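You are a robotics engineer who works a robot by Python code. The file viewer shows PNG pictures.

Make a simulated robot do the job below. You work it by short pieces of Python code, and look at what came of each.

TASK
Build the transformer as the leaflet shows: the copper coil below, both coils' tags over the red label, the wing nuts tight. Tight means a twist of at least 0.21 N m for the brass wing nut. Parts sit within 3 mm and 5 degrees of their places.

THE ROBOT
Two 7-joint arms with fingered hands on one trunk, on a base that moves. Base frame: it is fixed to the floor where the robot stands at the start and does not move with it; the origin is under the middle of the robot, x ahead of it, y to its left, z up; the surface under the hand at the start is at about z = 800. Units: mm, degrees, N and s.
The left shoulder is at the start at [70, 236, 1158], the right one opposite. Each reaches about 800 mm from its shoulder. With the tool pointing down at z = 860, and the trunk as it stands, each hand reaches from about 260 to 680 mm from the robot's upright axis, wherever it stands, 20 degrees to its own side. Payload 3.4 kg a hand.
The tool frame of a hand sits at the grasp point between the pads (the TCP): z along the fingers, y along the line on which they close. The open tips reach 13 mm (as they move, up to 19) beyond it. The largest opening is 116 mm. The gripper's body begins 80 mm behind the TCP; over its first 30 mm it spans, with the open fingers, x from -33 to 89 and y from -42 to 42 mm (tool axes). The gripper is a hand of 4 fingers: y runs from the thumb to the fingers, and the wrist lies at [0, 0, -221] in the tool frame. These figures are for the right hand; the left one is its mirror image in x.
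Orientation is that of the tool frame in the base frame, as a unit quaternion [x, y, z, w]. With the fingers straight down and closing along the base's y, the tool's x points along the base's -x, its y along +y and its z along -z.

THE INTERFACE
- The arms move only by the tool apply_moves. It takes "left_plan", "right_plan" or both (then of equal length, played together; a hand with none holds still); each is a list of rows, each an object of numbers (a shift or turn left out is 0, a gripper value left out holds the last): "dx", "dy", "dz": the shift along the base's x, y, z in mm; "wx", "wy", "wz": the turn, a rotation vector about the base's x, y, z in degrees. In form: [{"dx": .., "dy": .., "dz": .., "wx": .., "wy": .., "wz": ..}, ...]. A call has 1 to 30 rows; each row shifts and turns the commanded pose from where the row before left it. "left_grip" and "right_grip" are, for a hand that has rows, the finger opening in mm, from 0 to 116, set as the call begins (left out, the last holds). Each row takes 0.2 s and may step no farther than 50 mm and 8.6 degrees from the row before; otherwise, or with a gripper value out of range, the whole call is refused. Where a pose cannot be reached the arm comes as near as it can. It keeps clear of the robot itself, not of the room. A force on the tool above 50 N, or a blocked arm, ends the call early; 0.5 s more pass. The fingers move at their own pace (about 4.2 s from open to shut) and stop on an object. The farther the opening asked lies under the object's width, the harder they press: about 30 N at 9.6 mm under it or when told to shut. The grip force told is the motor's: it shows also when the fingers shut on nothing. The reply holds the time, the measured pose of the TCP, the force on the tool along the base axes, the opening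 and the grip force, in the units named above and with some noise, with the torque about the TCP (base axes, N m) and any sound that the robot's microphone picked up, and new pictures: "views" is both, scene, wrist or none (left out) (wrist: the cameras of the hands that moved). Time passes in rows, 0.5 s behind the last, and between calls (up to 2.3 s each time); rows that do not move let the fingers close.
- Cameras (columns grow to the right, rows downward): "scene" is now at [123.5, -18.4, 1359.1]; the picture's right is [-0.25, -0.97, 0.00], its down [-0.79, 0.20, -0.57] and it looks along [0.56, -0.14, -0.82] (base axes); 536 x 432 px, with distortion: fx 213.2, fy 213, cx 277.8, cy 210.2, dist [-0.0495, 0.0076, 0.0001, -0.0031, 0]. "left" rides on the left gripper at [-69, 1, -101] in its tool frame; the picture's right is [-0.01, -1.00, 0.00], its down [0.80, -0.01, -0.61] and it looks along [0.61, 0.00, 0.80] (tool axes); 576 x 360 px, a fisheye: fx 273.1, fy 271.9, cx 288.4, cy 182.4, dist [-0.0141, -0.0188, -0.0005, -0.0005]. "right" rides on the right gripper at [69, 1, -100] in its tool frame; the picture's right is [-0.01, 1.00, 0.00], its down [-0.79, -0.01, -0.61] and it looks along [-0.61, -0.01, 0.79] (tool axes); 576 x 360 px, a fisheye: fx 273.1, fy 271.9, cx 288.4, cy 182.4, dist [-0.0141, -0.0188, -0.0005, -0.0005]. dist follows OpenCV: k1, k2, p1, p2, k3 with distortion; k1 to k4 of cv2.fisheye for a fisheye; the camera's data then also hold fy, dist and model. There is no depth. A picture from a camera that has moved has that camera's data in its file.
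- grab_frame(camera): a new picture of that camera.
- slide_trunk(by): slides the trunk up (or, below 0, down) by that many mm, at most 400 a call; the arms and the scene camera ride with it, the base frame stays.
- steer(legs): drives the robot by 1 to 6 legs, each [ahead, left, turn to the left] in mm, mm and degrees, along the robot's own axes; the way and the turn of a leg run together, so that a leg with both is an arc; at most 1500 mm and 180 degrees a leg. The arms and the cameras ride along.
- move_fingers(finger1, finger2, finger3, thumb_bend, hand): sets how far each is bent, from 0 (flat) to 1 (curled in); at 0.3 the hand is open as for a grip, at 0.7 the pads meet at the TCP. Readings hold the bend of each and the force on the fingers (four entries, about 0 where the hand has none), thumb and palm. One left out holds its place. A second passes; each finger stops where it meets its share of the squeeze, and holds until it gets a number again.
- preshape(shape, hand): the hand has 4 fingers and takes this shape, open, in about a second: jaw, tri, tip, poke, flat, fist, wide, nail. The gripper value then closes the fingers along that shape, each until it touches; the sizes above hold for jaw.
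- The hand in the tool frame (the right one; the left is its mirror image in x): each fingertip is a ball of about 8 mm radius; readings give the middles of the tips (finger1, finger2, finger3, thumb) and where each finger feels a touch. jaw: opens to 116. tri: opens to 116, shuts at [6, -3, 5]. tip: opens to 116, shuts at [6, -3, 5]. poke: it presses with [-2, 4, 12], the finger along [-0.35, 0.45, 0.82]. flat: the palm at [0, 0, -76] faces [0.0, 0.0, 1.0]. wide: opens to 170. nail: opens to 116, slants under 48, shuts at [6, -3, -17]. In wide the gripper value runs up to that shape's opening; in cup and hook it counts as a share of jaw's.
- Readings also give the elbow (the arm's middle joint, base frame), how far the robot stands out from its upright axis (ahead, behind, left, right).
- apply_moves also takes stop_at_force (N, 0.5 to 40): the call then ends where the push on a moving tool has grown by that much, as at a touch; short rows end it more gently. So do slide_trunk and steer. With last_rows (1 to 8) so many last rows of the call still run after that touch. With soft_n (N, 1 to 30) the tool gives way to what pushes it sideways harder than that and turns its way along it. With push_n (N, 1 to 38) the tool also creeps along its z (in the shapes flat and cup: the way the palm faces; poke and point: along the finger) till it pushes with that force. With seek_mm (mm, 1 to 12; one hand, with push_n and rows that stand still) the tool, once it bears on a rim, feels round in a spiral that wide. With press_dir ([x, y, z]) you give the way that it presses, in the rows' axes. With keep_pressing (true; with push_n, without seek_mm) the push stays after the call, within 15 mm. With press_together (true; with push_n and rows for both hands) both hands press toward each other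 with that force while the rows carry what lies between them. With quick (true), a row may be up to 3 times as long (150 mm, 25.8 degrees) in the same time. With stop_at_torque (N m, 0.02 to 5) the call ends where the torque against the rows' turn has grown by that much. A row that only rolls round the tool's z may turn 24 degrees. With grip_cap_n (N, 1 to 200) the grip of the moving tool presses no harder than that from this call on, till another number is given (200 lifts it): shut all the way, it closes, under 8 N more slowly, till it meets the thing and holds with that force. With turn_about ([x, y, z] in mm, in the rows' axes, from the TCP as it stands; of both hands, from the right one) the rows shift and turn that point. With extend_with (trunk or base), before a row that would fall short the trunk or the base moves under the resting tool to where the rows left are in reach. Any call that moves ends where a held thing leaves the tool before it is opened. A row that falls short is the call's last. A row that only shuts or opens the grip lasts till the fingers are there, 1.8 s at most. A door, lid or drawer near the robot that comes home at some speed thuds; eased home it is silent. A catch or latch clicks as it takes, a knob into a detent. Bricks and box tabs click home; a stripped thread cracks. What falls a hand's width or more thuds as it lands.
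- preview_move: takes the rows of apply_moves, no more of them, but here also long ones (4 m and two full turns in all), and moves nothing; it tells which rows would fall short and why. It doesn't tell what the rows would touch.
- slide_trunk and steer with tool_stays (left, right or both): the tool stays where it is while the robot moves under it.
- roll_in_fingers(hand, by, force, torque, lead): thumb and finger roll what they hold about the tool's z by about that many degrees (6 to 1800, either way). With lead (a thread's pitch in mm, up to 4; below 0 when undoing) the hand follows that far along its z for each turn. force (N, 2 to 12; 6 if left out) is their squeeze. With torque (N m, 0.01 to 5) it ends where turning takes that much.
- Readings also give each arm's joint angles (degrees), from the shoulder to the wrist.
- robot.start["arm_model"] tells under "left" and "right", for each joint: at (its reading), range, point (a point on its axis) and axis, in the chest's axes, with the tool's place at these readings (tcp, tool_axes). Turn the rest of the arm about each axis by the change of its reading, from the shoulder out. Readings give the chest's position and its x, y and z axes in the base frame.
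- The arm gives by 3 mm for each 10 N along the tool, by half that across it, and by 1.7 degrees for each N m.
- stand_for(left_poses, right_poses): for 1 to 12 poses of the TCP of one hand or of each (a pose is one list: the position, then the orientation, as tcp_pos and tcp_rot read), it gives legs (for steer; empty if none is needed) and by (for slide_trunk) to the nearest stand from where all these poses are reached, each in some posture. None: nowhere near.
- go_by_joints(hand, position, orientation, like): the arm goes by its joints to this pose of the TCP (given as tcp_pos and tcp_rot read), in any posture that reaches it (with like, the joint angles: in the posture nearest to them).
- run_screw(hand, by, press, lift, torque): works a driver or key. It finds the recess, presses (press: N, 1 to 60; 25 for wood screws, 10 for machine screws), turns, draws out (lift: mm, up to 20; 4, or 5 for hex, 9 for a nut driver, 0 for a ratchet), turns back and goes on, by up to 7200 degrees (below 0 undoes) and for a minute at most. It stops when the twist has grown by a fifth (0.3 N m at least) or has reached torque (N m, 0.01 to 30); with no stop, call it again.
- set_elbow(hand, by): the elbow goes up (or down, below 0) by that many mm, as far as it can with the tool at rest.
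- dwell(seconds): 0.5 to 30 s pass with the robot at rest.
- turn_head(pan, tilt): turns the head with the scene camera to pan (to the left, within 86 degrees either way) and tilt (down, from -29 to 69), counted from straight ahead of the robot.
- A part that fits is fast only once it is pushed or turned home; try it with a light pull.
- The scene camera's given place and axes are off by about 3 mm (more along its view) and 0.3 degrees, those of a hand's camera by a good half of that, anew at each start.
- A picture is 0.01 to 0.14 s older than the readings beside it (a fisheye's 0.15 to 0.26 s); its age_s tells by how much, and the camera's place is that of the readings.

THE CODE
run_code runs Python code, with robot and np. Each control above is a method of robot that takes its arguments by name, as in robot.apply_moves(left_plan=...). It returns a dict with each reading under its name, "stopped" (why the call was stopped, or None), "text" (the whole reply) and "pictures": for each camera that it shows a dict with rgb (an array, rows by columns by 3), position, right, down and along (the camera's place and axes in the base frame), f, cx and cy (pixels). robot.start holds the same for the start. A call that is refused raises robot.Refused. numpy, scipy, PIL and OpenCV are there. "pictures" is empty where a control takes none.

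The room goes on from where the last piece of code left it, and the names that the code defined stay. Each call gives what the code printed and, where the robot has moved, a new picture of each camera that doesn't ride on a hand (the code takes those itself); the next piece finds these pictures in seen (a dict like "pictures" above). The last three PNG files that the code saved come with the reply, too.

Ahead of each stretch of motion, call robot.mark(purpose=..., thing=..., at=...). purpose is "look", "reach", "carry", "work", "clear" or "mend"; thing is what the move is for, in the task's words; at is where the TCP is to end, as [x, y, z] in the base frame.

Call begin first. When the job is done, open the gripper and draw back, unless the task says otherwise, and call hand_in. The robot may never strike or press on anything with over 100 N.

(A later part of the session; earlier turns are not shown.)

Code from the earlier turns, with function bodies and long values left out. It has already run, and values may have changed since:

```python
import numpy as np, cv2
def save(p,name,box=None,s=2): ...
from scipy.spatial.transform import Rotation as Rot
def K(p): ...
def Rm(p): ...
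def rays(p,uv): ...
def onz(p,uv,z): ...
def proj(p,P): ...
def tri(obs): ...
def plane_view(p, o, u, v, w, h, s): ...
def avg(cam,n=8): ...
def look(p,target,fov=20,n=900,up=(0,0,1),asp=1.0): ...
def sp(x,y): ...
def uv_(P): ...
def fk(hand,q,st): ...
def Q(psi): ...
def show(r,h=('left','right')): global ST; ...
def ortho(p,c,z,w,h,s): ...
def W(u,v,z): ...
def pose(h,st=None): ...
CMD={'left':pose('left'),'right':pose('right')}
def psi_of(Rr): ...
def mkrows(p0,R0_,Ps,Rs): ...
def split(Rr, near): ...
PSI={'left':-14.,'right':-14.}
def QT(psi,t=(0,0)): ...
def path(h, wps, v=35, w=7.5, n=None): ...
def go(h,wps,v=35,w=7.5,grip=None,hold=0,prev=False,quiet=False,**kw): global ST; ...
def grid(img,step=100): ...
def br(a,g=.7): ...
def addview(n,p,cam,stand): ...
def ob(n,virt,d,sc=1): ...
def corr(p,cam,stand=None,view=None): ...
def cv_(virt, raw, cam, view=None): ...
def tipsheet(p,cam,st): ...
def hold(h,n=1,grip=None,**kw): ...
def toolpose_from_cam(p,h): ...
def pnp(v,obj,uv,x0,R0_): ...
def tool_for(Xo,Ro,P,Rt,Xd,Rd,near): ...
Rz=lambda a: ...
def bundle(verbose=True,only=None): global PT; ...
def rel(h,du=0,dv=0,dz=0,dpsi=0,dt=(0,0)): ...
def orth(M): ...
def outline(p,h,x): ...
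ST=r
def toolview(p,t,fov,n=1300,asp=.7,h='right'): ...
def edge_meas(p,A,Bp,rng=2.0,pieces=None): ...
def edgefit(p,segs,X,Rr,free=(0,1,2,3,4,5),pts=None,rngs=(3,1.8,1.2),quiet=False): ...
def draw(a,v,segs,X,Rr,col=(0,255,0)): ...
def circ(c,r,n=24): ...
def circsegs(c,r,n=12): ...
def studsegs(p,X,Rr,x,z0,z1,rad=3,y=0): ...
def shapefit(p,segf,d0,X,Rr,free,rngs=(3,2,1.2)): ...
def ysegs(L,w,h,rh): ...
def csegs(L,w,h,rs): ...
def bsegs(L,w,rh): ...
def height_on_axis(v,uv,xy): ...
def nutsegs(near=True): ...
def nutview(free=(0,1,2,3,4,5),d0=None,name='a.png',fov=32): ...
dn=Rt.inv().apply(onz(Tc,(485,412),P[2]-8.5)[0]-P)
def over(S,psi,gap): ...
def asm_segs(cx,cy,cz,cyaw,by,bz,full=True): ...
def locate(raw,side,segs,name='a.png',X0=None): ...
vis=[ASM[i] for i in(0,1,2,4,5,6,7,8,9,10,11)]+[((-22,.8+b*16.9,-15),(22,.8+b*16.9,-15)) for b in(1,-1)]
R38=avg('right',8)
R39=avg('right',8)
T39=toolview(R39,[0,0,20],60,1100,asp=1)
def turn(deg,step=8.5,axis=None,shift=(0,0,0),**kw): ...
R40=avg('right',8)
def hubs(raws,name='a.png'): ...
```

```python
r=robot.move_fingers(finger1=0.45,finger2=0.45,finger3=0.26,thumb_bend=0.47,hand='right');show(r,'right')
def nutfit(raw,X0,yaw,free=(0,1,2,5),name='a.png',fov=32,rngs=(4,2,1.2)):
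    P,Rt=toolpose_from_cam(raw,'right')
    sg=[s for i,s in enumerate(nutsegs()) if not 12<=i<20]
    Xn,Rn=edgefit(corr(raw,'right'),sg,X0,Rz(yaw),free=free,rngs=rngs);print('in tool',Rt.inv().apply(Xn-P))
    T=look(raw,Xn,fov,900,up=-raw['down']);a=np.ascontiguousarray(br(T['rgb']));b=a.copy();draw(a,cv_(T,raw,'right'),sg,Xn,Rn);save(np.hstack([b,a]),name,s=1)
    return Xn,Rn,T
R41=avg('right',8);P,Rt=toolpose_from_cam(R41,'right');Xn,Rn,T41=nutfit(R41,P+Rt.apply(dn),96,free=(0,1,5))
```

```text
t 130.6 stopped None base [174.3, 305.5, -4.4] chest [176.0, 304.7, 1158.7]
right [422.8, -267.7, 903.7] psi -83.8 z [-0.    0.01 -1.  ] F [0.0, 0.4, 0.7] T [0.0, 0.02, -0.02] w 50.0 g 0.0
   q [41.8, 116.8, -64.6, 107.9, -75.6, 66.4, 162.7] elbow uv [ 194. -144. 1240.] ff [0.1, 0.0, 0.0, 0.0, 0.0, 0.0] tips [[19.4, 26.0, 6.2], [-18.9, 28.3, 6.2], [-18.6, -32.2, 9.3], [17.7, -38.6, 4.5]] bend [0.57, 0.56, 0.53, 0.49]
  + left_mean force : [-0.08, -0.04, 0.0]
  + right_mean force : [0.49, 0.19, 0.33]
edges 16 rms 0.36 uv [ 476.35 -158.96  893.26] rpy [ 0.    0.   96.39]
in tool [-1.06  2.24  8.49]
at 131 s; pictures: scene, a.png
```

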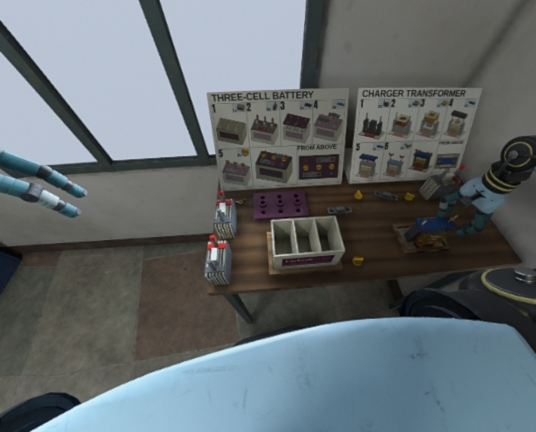

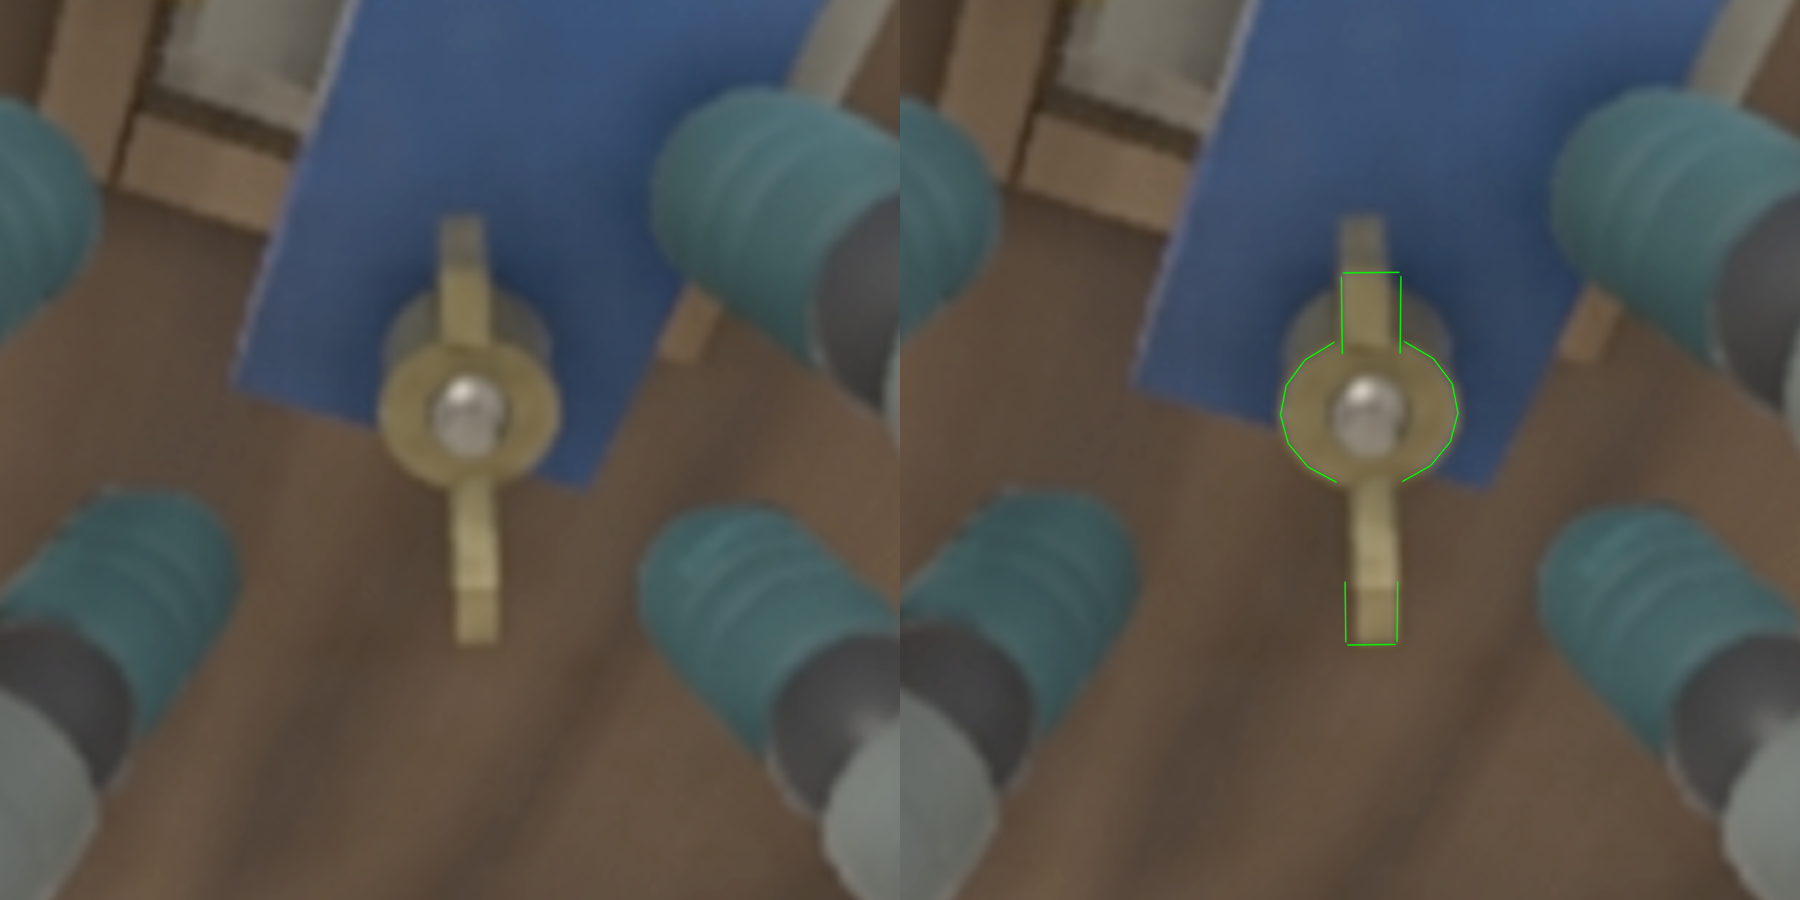

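```python
r=robot.dwell(seconds=0.5);show(r,'right')
R41=avg('right',8);save(br(R41['rgb']),'a.png')
```

```text
t 131.1 stopped None base [174.3, 305.5, -4.4] chest [176.1, 304.7, 1158.7]
right [422.9, -267.7, 903.7] psi -83.8 z [-0.    0.01 -1.  ] F [0.1, 0.4, -0.5] T [-0.02, -0.01, -0.01] w 61.7 g 0.0
   q [41.8, 116.8, -64.6, 107.9, -75.6, 66.4, 162.7] elbow uv [ 194. -144. 1240.] ff [0.0, 0.1, 0.1, 0.1, 0.0, 0.0] tips [[18.5, 36.1, 6.2], [-19.3, 37.9, 6.3], [-18.8, -45.8, 8.9], [18.0, -41.0, 4.8]] bend [0.51, 0.49, 0.43, 0.47]
  + left_mean force : [0.01, -0.55, -0.37]
  + right_mean force : [0.05, 0.02, 0.2]
at 131 s; pictures: scene, a.png
```

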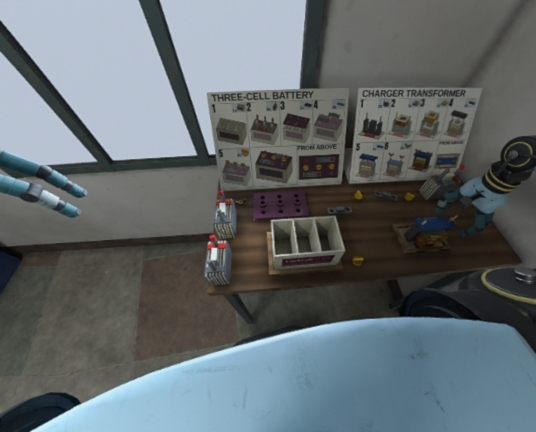

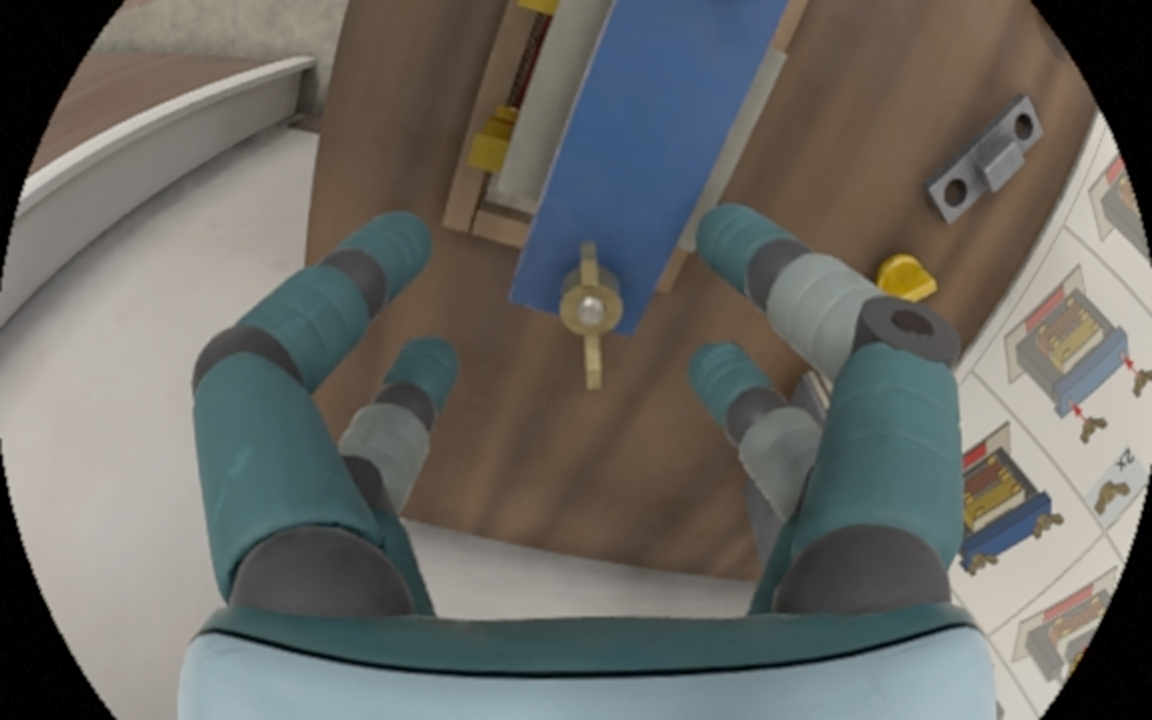

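```python
SP={}
def spin_start(nut_t,tip,a0,rho=18):
    Rt=pose('right')[1];ex=Rt.apply([1,0,0]);ey=Rt.apply([0,1,0]);ex[2]=ey[2]=0
    SP.update(ex=ex,ey=ey,rho=rho,a=a0,cur=np.array(tip[:2])-nut_t[:2],tip=np.array(tip),nut=(pose('right')[0]+toolpose_from_cam(avg('right',1),'right')[0])/2+Rt.apply(nut_t))
def spin(deg,lead_in=0,step=20,pitch=1.0,**kw):
    c=lambda a:SP['rho']*np.array([np.cos(np.radians(a)),np.sin(np.radians(a))])
    pts=[(SP['cur']+(c(SP['a'])-SP['cur'])*(i+1)/lead_in,0) for i in range(lead_in)]
    n=int(np.ceil(deg/step));pts+=[(c(SP['a']+deg*(i+1)/n),-pitch*deg/360/n) for i in range(n)]
    rows=[];cur=SP['cur']
    for q,dz in pts:
        d=(q-cur)[0]*SP['ex']+(q-cur)[1]*SP['ey'];rows.append(dict(dx=float(d[0]),dy=float(d[1]),dz=dz));cur=q
    r=robot.apply_moves(right_plan=rows,**kw);show(r,'right');CMD['right']=pose('right',r)
    P,Rt=pose('right',r);d=P+Rt.apply(SP['tip'])-SP['nut'];m=np.array([d@SP['ex'],d@SP['ey']]);am=np.degrees(np.arctan2(m[1],m[0]));print('tip rel nut',m,'rho %.1f angle %.0f'%(np.linalg.norm(m),am))
    if r['stopped']: SP['cur']=m;SP['a']=am
    else: SP['cur']=cur;SP['a']+=deg
    return r
spin_start(np.array([-1.06,2.24,8.5]),[18.3,-41,4.8],-55)
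r=spin(60,lead_in=6,stop_at_force=5)
save(br(avg('right',4)['rgb']),'a.png')
```

```text
t 133.7 stopped None base [174.3, 305.5, -4.4] chest [175.7, 304.6, 1159.0]
right [467.4, -264.7, 903.8] psi -83.8 z [-0.    0.01 -1.  ] F [-3.0, 0.1, 0.0] T [-0.01, -0.01, -0.01] w 67.3 g 0.3
   q [39.7, 107.6, -57.1, 101.9, -79.3, 72.1, 166.6] elbow uv [ 228. -153. 1214.] ff [0.0, 0.0, 0.0, 0.0, 2.1, 0.0] tips [[19.5, 43.8, 4.9], [-18.3, 44.0, 4.7], [-18.7, -69.8, 2.6], [19.0, -37.5, 5.1]] bend [0.45, 0.45, 0.26, 0.49]
  + right_touch : [None, None, None, [15.5, -32.6, 4.8]]
  + right joints allow a turn about the tool's z of : [0.0, -340.0]
tip rel nut [17.61  1.78] rho 17.7 angle 6
at 134 s; pictures: scene, a.png
```

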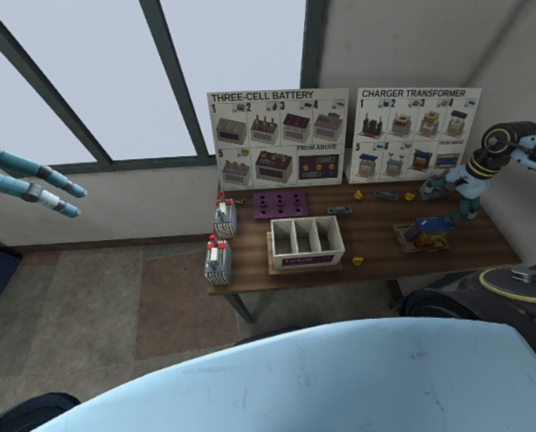

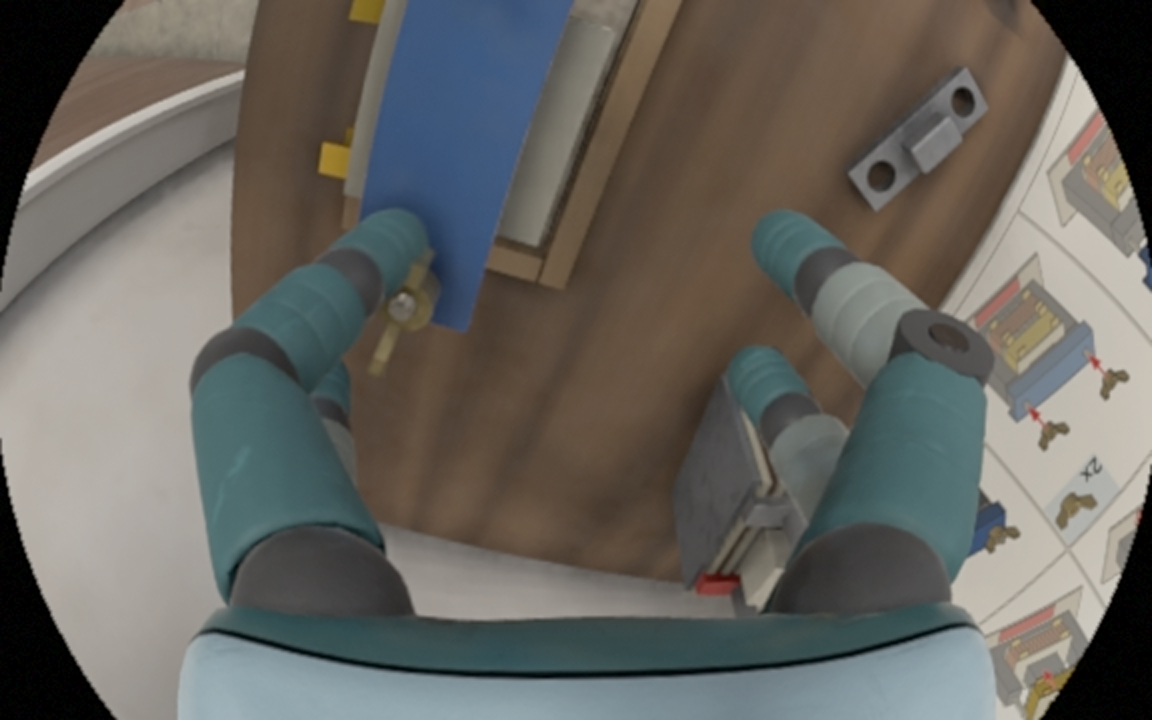

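```python
SP['cur']=SP['cur']+[.3,2.5];SP['tip']=np.array([18.7,-38.5,5]);SP['a']+=8
r=spin(540,stop_at_force=6)
save(br(avg('right',4)['rgb']),'a.png')
```

```text
t 141.3 stopped None base [174.3, 305.5, -4.4] chest [176.9, 304.9, 1159.7]
right [462.8, -300.7, 899.8] psi -84.0 z [-0.    0.01 -1.  ] F [2.4, -1.0, 1.5] T [0.03, 0.04, -0.03] w 60.4 g 1.4
   q [40.5, 105.8, -58.6, 93.9, -78.4, 72.7, 159.7] elbow uv [ 228. -151. 1208.] ff [0.1, 0.1, 0.0, 0.0, 2.1, 0.1] tips [[19.5, 43.8, 4.9], [-18.3, 44.0, 4.7], [-18.7, -69.8, 2.6], [16.7, -31.5, 5.7]] bend [0.45, 0.45, 0.26, 0.55]
  + right_touch : [None, None, None, [22.8, -40.7, -4.8]]
  + right joints allow a turn about the tool's z of : [10.0, -330.0]
tip rel nut [-17.17  -4.1 ] rho 17.7 angle -167
at 141 s; pictures: scene, a.png
```

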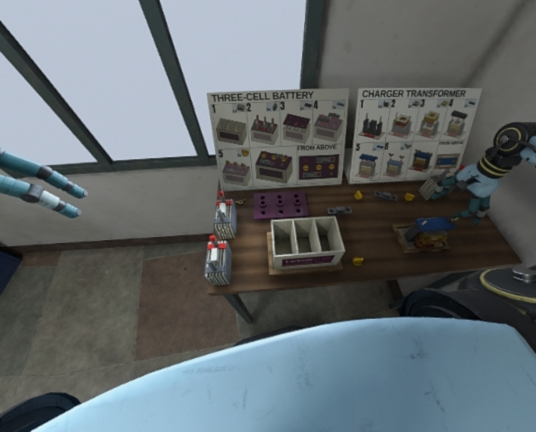

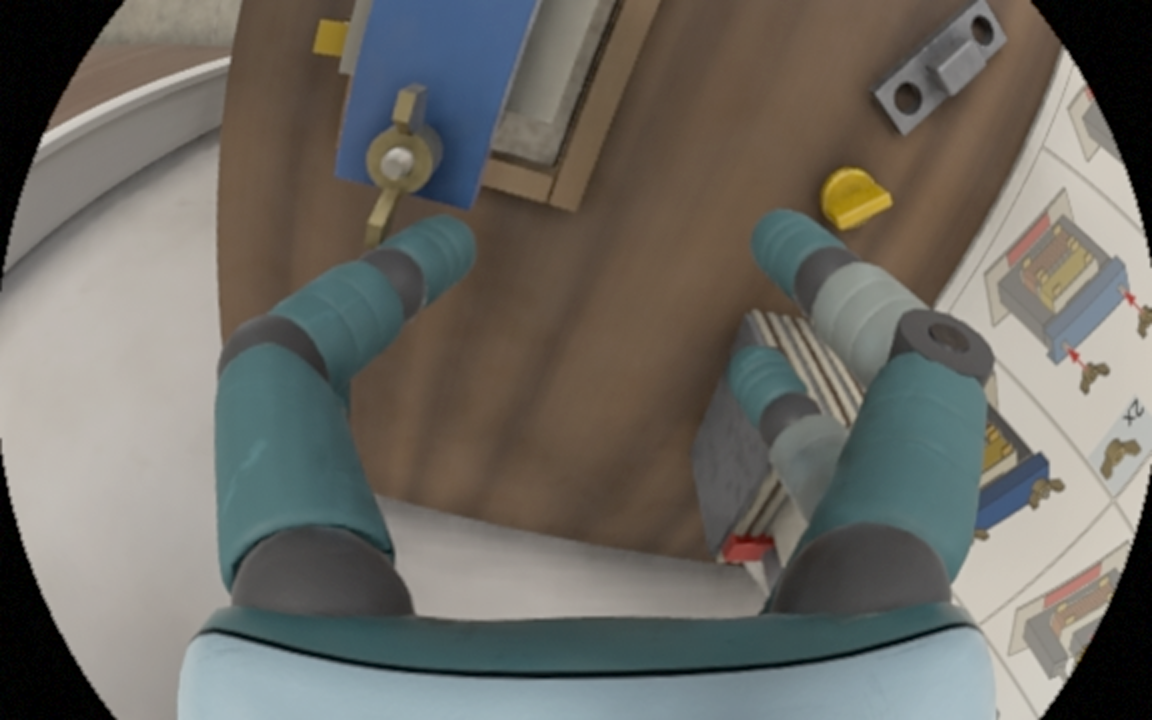

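```python
R42=avg('right',8);P,Rt=toolpose_from_cam(R42,'right')
X0=onz(corr(R42,'right'),(399/2,162/2),893)[0]
T42=look(R42,X0,26,1000,up=-R42['down']);save(br(T42['rgb'],.6),'a.png',s=1);print(uv_(X0),uv_(P))
```

```text
[[ 473.   -158.38  893.  ]] [[ 521.03 -180.24  900.44]]
at 141 s; pictures: a.png
```

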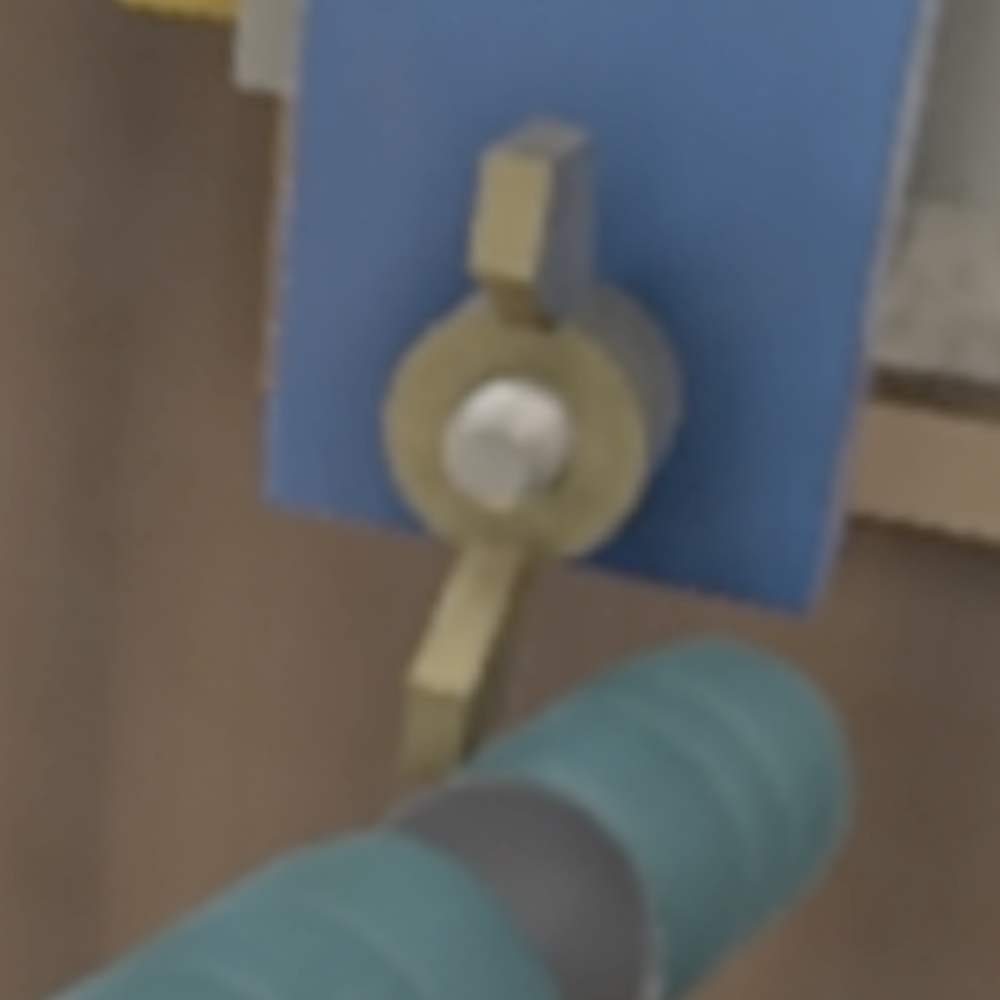

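```python
Tc=cv_(T42,R42,'right');cl=onz(Tc,[(262,498),(808,615)],884.5);print(uv_(cl),np.linalg.norm(cl[0]-cl[1]))
axis=cl.mean(0)+W(.8,11.6,0);print('axis',uv_(axis),'stud top',height_on_axis(Tc,(484,468),axis)[2],'hub top',height_on_axis(Tc,(515,432),axis)[2])
def recentre(k=3,nut=None):
    P=(pose('right')[0]+toolpose_from_cam(avg('right',1),'right')[0])/2;Rt=pose('right')[1]
    if nut is not None: SP['nut']=nut
    SP['tip']=np.array(ST['right_fingertips'][k]);SP['tip'][0]=18.5*np.sign(SP['tip'][0])
    d=P+Rt.apply(SP['tip'])-SP['nut'];m=np.array([d@SP['ex'],d@SP['ey']]);SP['cur']=m;SP['a']=np.degrees(np.arctan2(m[1],m[0]));print('recentred',m)
print(uv_(SP['nut']));recentre()
r=spin(360,pitch=-1.5,stop_at_force=6)
save(br(avg('right',4)['rgb']),'a.png')
```

```text
[[ 455.42 -168.58  884.5 ]
 [ 489.5  -168.39  884.5 ]] 34.08213882576198
axis [[ 473.26 -156.89  884.5 ]] stud top 901.5208336220343 hub top 895.4964866556202
[[ 476.86 -158.67  894.22]]
recentred [-17.08   2.77]
t 145.0 stopped stopped in row 13 (right hand): the force on the tool changed by as much as was asked; the commanded pose now lies on the row's line, as far along as the tool got base [174.4, 305.5, -4.4] chest [176.6, 305.4, 1159.7]
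right [464.5, -266.7, 899.7] psi -84.1 z [-0.01  0.01 -1.  ] F [-1.0, 1.9, -0.2] T [0.02, -0.04, -0.06] w 61.9 g 1.5
   q [39.3, 107.8, -57.5, 101.4, -78.9, 71.6, 166.0] elbow uv [ 224. -149. 1217.] ff [0.0, 0.0, 0.1, 0.1, 2.7, 0.0] tips [[19.5, 43.8, 4.9], [-18.3, 44.0, 4.7], [-18.7, -69.8, 2.6], [17.2, -33.9, 4.3]] bend [0.45, 0.45, 0.26, 0.54]
  + right_touch : [None, None, None, [12.4, -32.4, 5.0]]
  + right joints allow a turn about the tool's z of : [0.0, -330.0]
  + stopped in row 13 (right hand) : the force on the tool changed by as much as was asked; the commanded pose now lies on the row's line, as far along as the tool got
tip rel nut [16.3   8.24] rho 18.3 angle 27
at 145 s; pictures: scene, a.png
```

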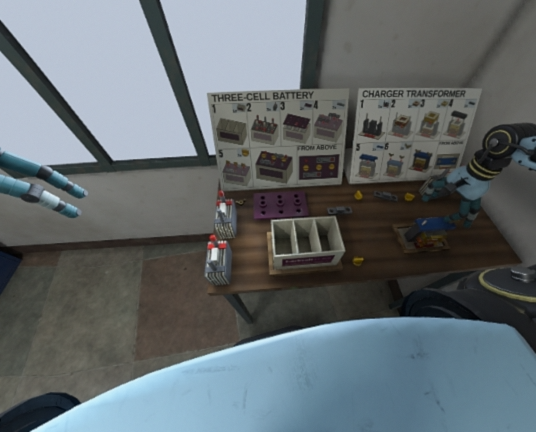

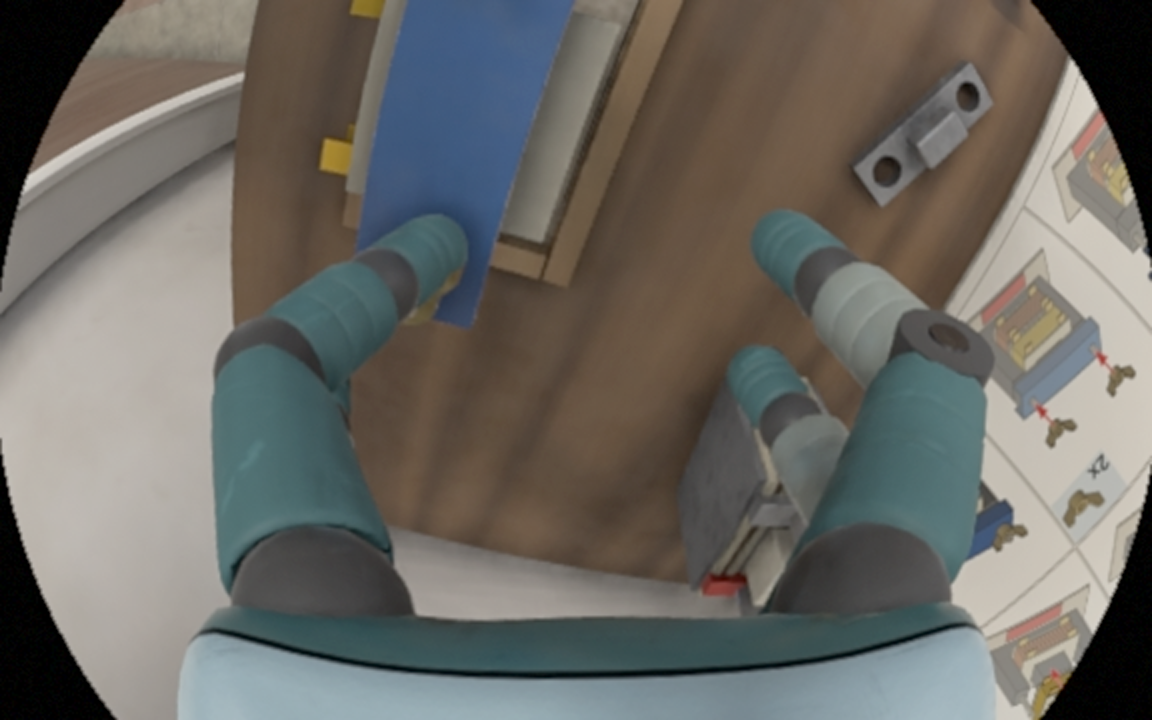

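```python
recentre(nut=W(475.3,-157.8,893))
r=spin(480,pitch=0,stop_at_force=7.5)
save(br(avg('right',4)['rgb']),'a.png')
```

```text
recentred [15.22  6.43]
t 151.6 stopped None base [174.3, 305.5, -4.4] chest [177.2, 305.3, 1159.7]
right [471.9, -295.7, 902.0] psi -84.2 z [-0.01  0.01 -1.  ] F [2.3, 1.2, 1.0] T [-0.01, 0.05, -0.12] w 60.0 g 1.6
   q [37.0, 104.6, -54.6, 93.3, -78.5, 73.4, 161.0] elbow uv [ 239. -151. 1208.] ff [0.0, 0.1, 0.0, 0.0, 2.3, 0.1] tips [[19.5, 43.8, 4.9], [-18.3, 44.0, 4.7], [-18.7, -69.8, 2.6], [17.0, -31.4, 4.4]] bend [0.45, 0.45, 0.26, 0.56]
  + right_touch : [None, None, None, [17.1, -42.0, -1.9]]
  + right joints allow a turn about the tool's z of : [10.0, -330.0]
tip rel nut [-14.64  11.28] rho 18.5 angle 142
at 152 s; pictures: scene, a.png
```

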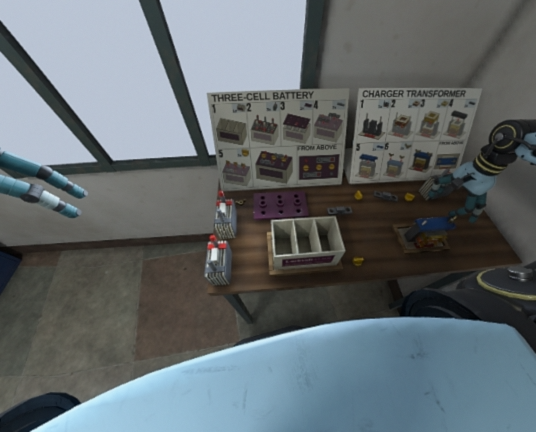

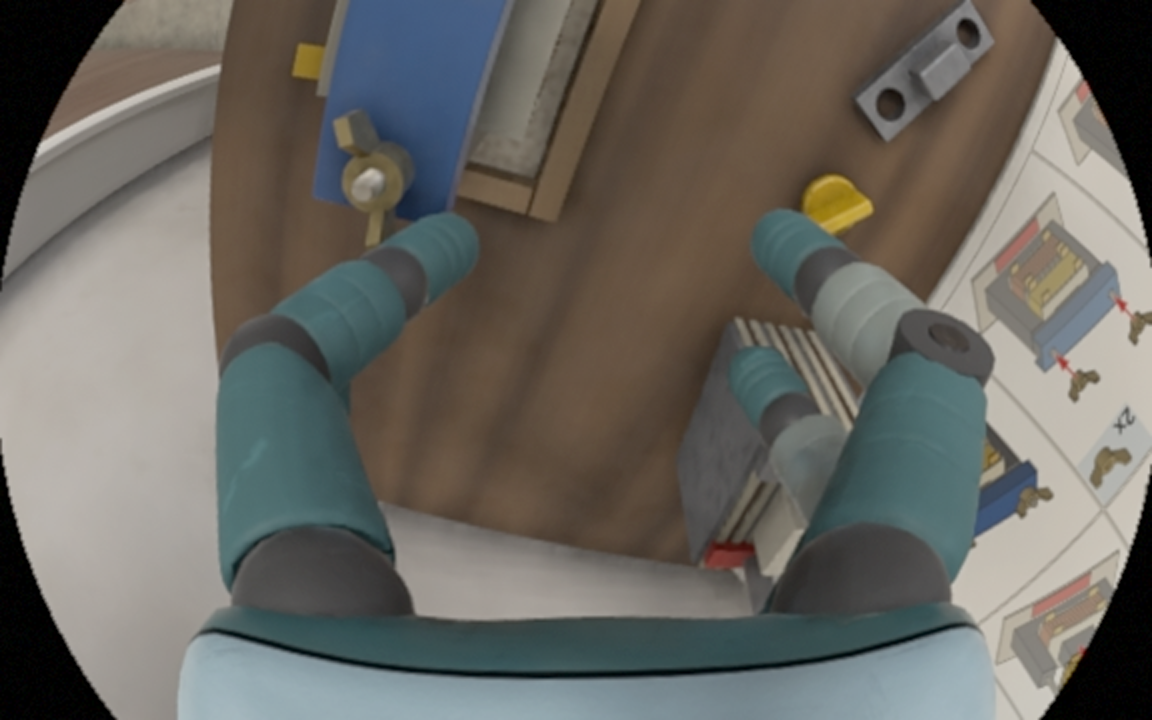

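```python
R43=avg('right',8);P,Rt=toolpose_from_cam(R43,'right')
X0=onz(corr(R43,'right'),(371/2,183/2),893)[0]
T43=look(R43,X0,26,1000,up=-R43['down']);save(br(T43['rgb'],.6),'a.png',s=1);print(uv_(X0),uv_(P))
```

```text
[[ 475.31 -158.37  893.  ]] [[ 528.52 -174.28  899.97]]
at 152 s; pictures: a.png
```

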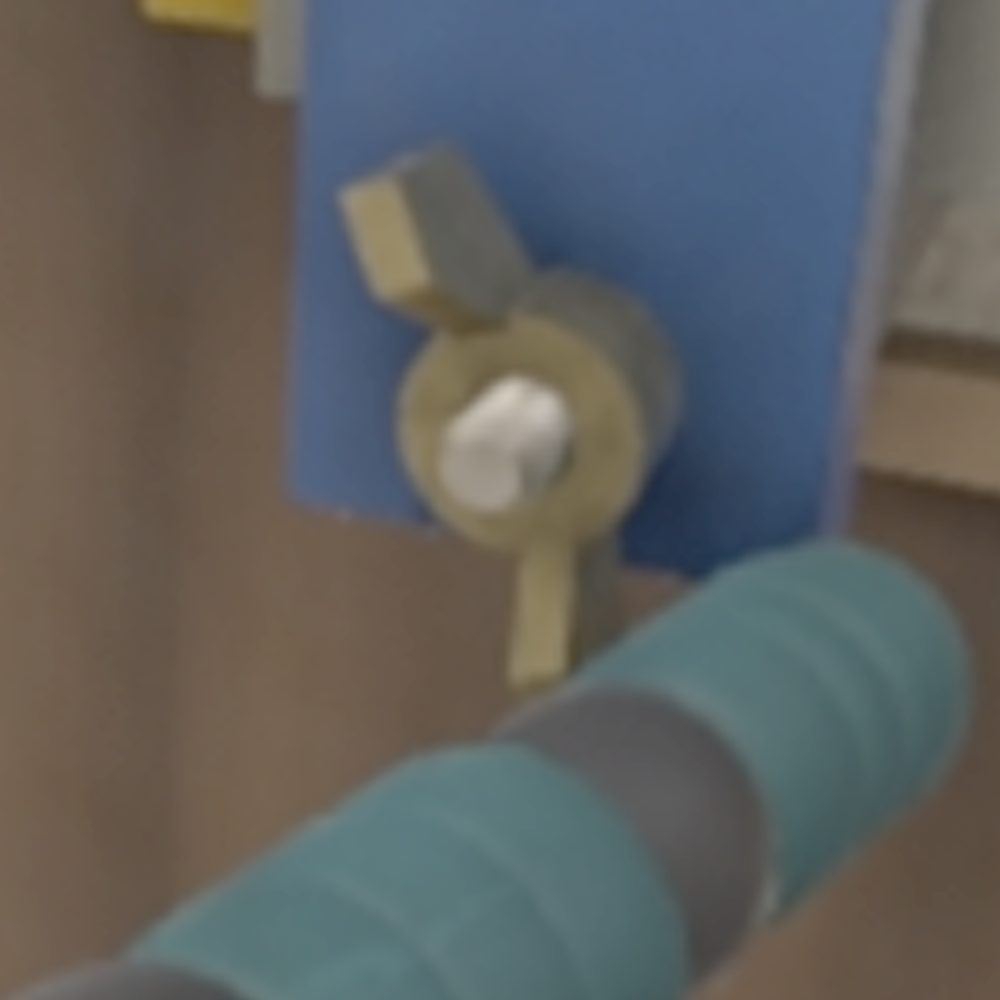

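```python
for T,raw,st_,hb_,bot,cl_ in[(T42,R42,(484,468),(515,432),(662,328),(262,498)),(T43,R43,(479,472),(521,429),(655,309),(286,497)),(T41,None,(469,432),(470,413),(470,283),(229,385))]:
    Tc=T if raw is None else cv_(T,raw,'right')
    ax=onz(Tc,st_,899.5)[0];hz=height_on_axis(Tc,hb_,ax)[2];d=Tc['position']-ax;d[2]=0;d/=np.linalg.norm(d)
    print(uv_(ax),'protrusion',899.5-hz,'hub bottom',899.5-height_on_axis(Tc,bot,ax+7.15*d)[2],'clamp corner',uv_(onz(Tc,cl_,884.5)-ax))
Tc=cv_(T43,R43,'right');ax=onz(Tc,(479,472),899.5)[0];w=onz(Tc,(364,184),901.5)[0]-ax;print(w,np.degrees(np.arctan2(w[1],w[0])))
```

```text
[[ 472.93 -157.79  899.5 ]] protrusion 6.145713790422519 hub bottom 14.246062424969182 clamp corner [[-17.52 -10.79 -15.  ]]
[[ 475.32 -157.65  899.5 ]] protrusion 7.061796655048511 hub bottom 15.9281385267941 clamp corner [[-17.3 -11.1 -15. ]]
[[ 475.77 -153.22  899.5 ]] protrusion 2.819336932202532 hub bottom 11.197800440595984 clamp corner [[-17.72 -11.09 -15.  ]]
[-2.82 16.36  2.  ] 99.78690588698113
at 152 s; pictures: none, as the robot has not moved
```

```python
def sync():
    P1_,R1_=pose('right');P2_,R2_=toolpose_from_cam(avg('right',1),'right');CMD['right']=((P1_+P2_)/2,Rot.concatenate([R1_,R2_]).mean())
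sync()
NR=W(475.2,-157.8,890.5)
tg=lambda N,psi,dz:N+[0,0,dz]-Q(psi).apply([0,1.0,8.5])
robot.mark(purpose='reach',thing='wing nut',at=[float(x) for x in tg(NR,99.8,0)])
r=go('right',[rel('right',4,1,20),(tg(NR,10,23)+W(15,-4,0),0),(tg(NR,99.8,19),99.8)],v=12,w=8.3,grip=20,hold=1)
R44=avg('right',8);P,Rt=toolpose_from_cam(R44,'right');Xn,Rn,T44=nutfit(R44,P+Rt.apply([0,1,27.5]),99.8,fov=26)
save(br(R44['rgb']),'b.png')
```

```text
t 157.4 stopped None base [174.3, 305.5, -4.4] chest [176.6, 304.9, 1159.3]
right [425.0, -269.1, 918.8] psi -260.0 z [-0.01 -0.   -1.  ] F [0.8, -0.1, 0.1] T [0.02, 0.01, 0.01] w 21.5 g 0.1
   q [50.1, 115.8, -67.1, 108.0, -78.5, 72.2, -20.3] elbow uv [ 183. -146. 1230.] ff [0.0, 0.0, 0.0, 0.1, 0.0, 0.0] tips [[19.1, 17.8, 4.4], [-18.3, 17.7, 4.0], [-19.4, -18.0, 5.2], [19.6, -17.6, 3.4]] bend [0.63, 0.63, 0.63, 0.62]
  + right joints allow a turn about the tool's z of : [190.0, -150.0]
edges 18 rms 0.47 uv [ 476.46 -156.06  893.71] rpy [ 0.    0.   97.53]
in tool [-1.56  0.33 25.44]
at 157 s; pictures: scene, a.png, b.png
```

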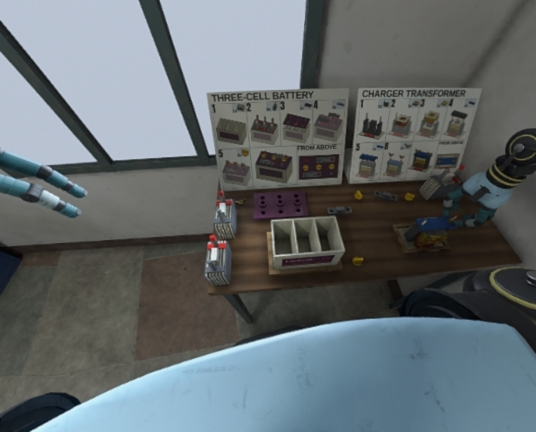

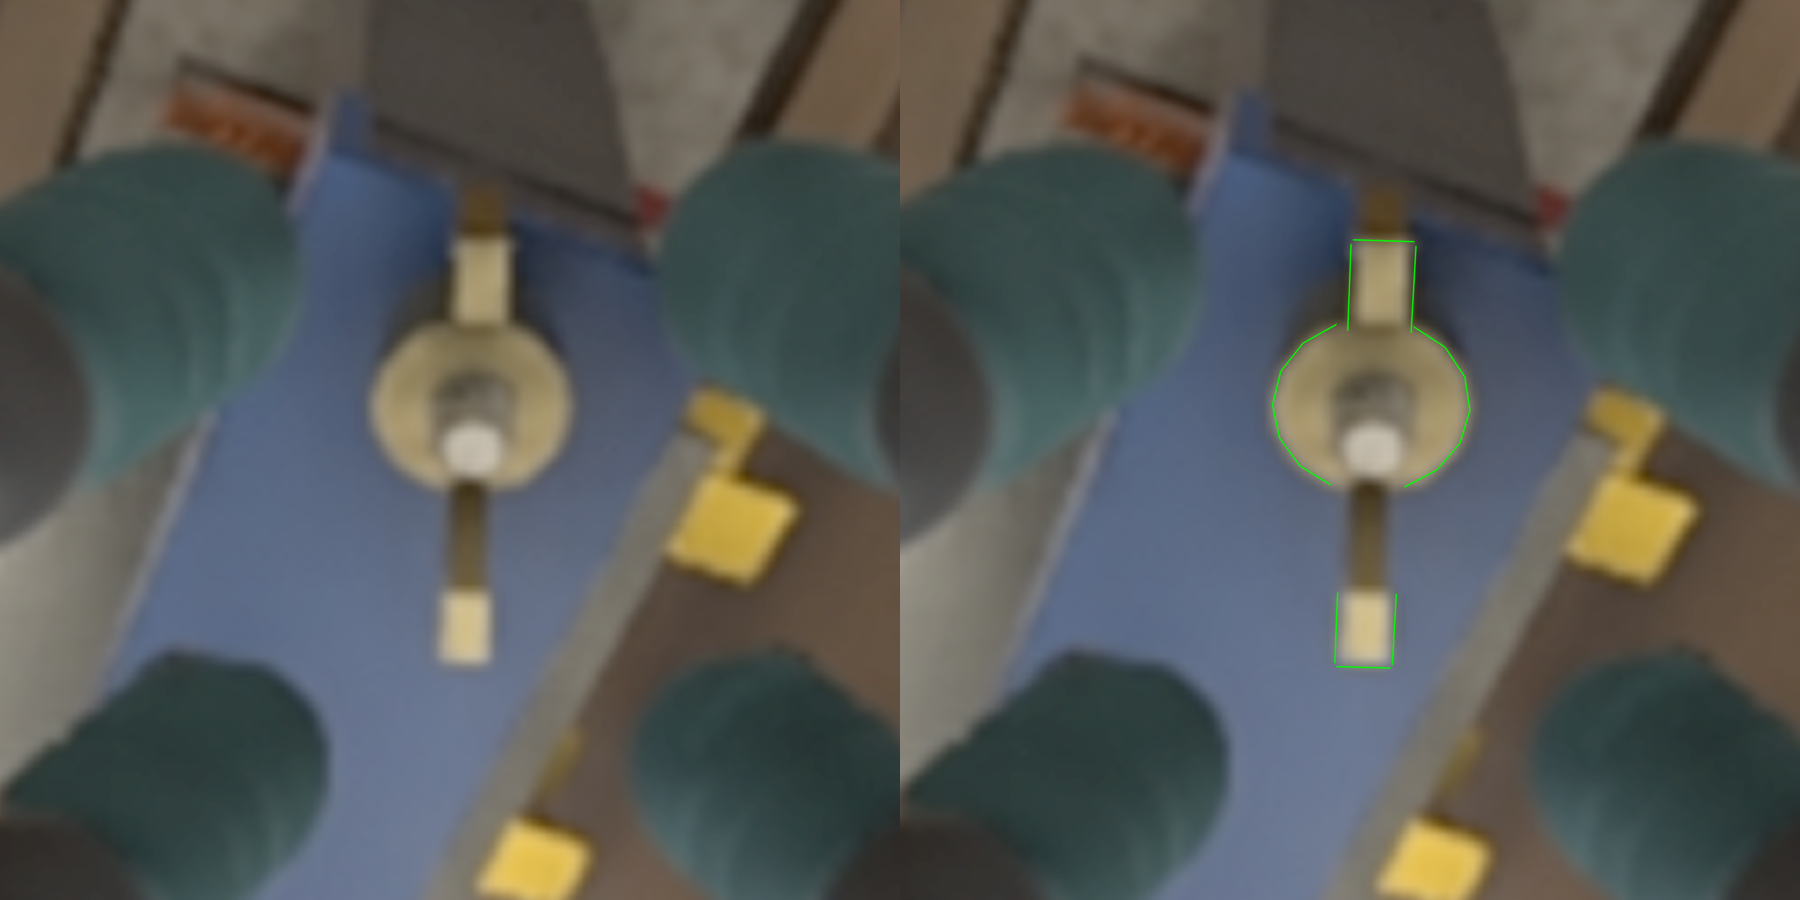

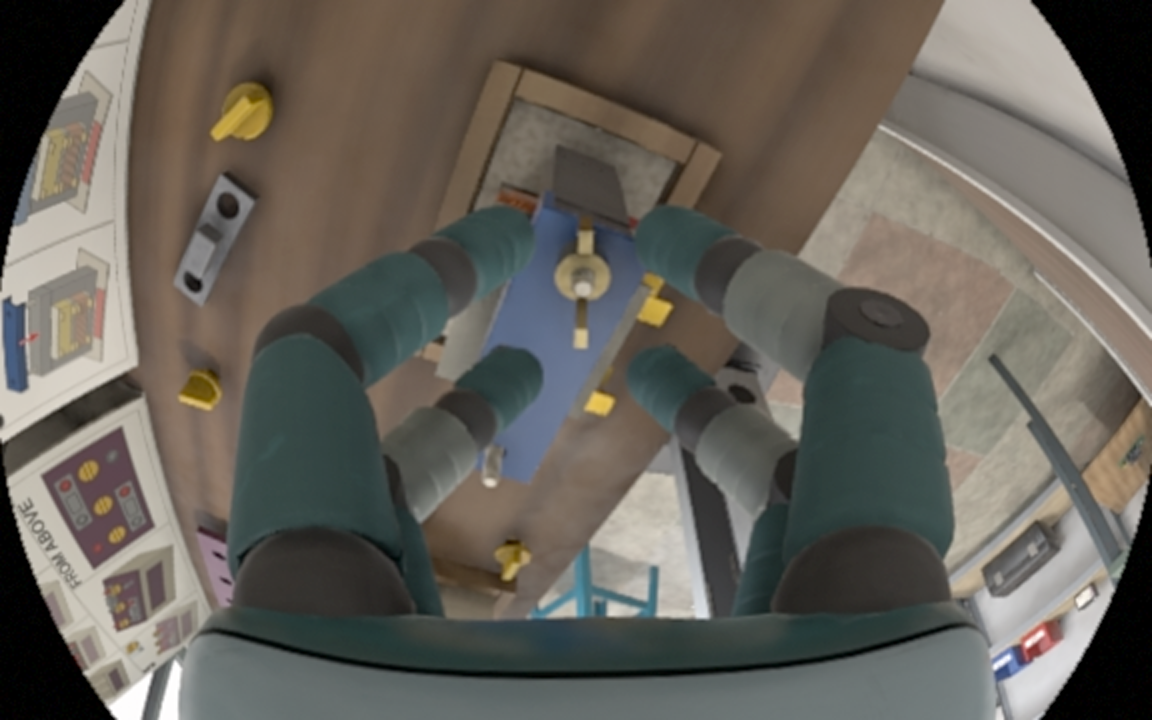

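```python
p0=CMD['right'][0];sh=Rt.apply([-1.8,-.7,0]);sh[2]=0;tl=split(Rt,100)[1];print(tl)
r=go('right',[(p0+sh+[0,0,-7],97.5,-tl),(p0+sh+[0,0,-17.2],97.5,-tl)],v=7,grip=14,quiet=True);print(r['right_tcp_pos'],r['right_force'],r['right_finger forces'])
R45=avg('right',8);P,Rt=toolpose_from_cam(R45,'right');Xn,Rn,T45=nutfit(R45,P+Rt.apply([0,1,8.7]),97.5,fov=26);d=Rt.inv().apply(Xn-P)
assert abs(d[0])<1.5 and abs(d[1]-1)<1.5 and abs(d[2]-8.7)<2.2
r=hold('right',1,grip=0,grip_cap_n=20)
R46=avg('right',8);hubs([R38,R45,R46],'b.png')
```

```text
[0.08 0.28]
[425.5, -266.9, 901.7] [-0.4, -0.1, -0.5] [0.0, 0.1, 0.0, 0.0, 0.0, 0.0]
edges 16 rms 0.45 uv [ 476.67 -156.44  893.8 ] rpy [ 0.    0.   96.15]
in tool [-0.5   1.97  6.31]
Traceback (most recent call last):
  File "code83", line 5, in <module>
    assert abs(d[0])<1.5 and abs(d[1]-1)<1.5 and abs(d[2]-8.7)<2.2
           ^^^^^^^^^^^^^^^^^^^^^^^^^^^^^^^^^^^^^^^^^^^^^^^^^^^^^^^
AssertionError
at 159 s; pictures: scene, a.png
```

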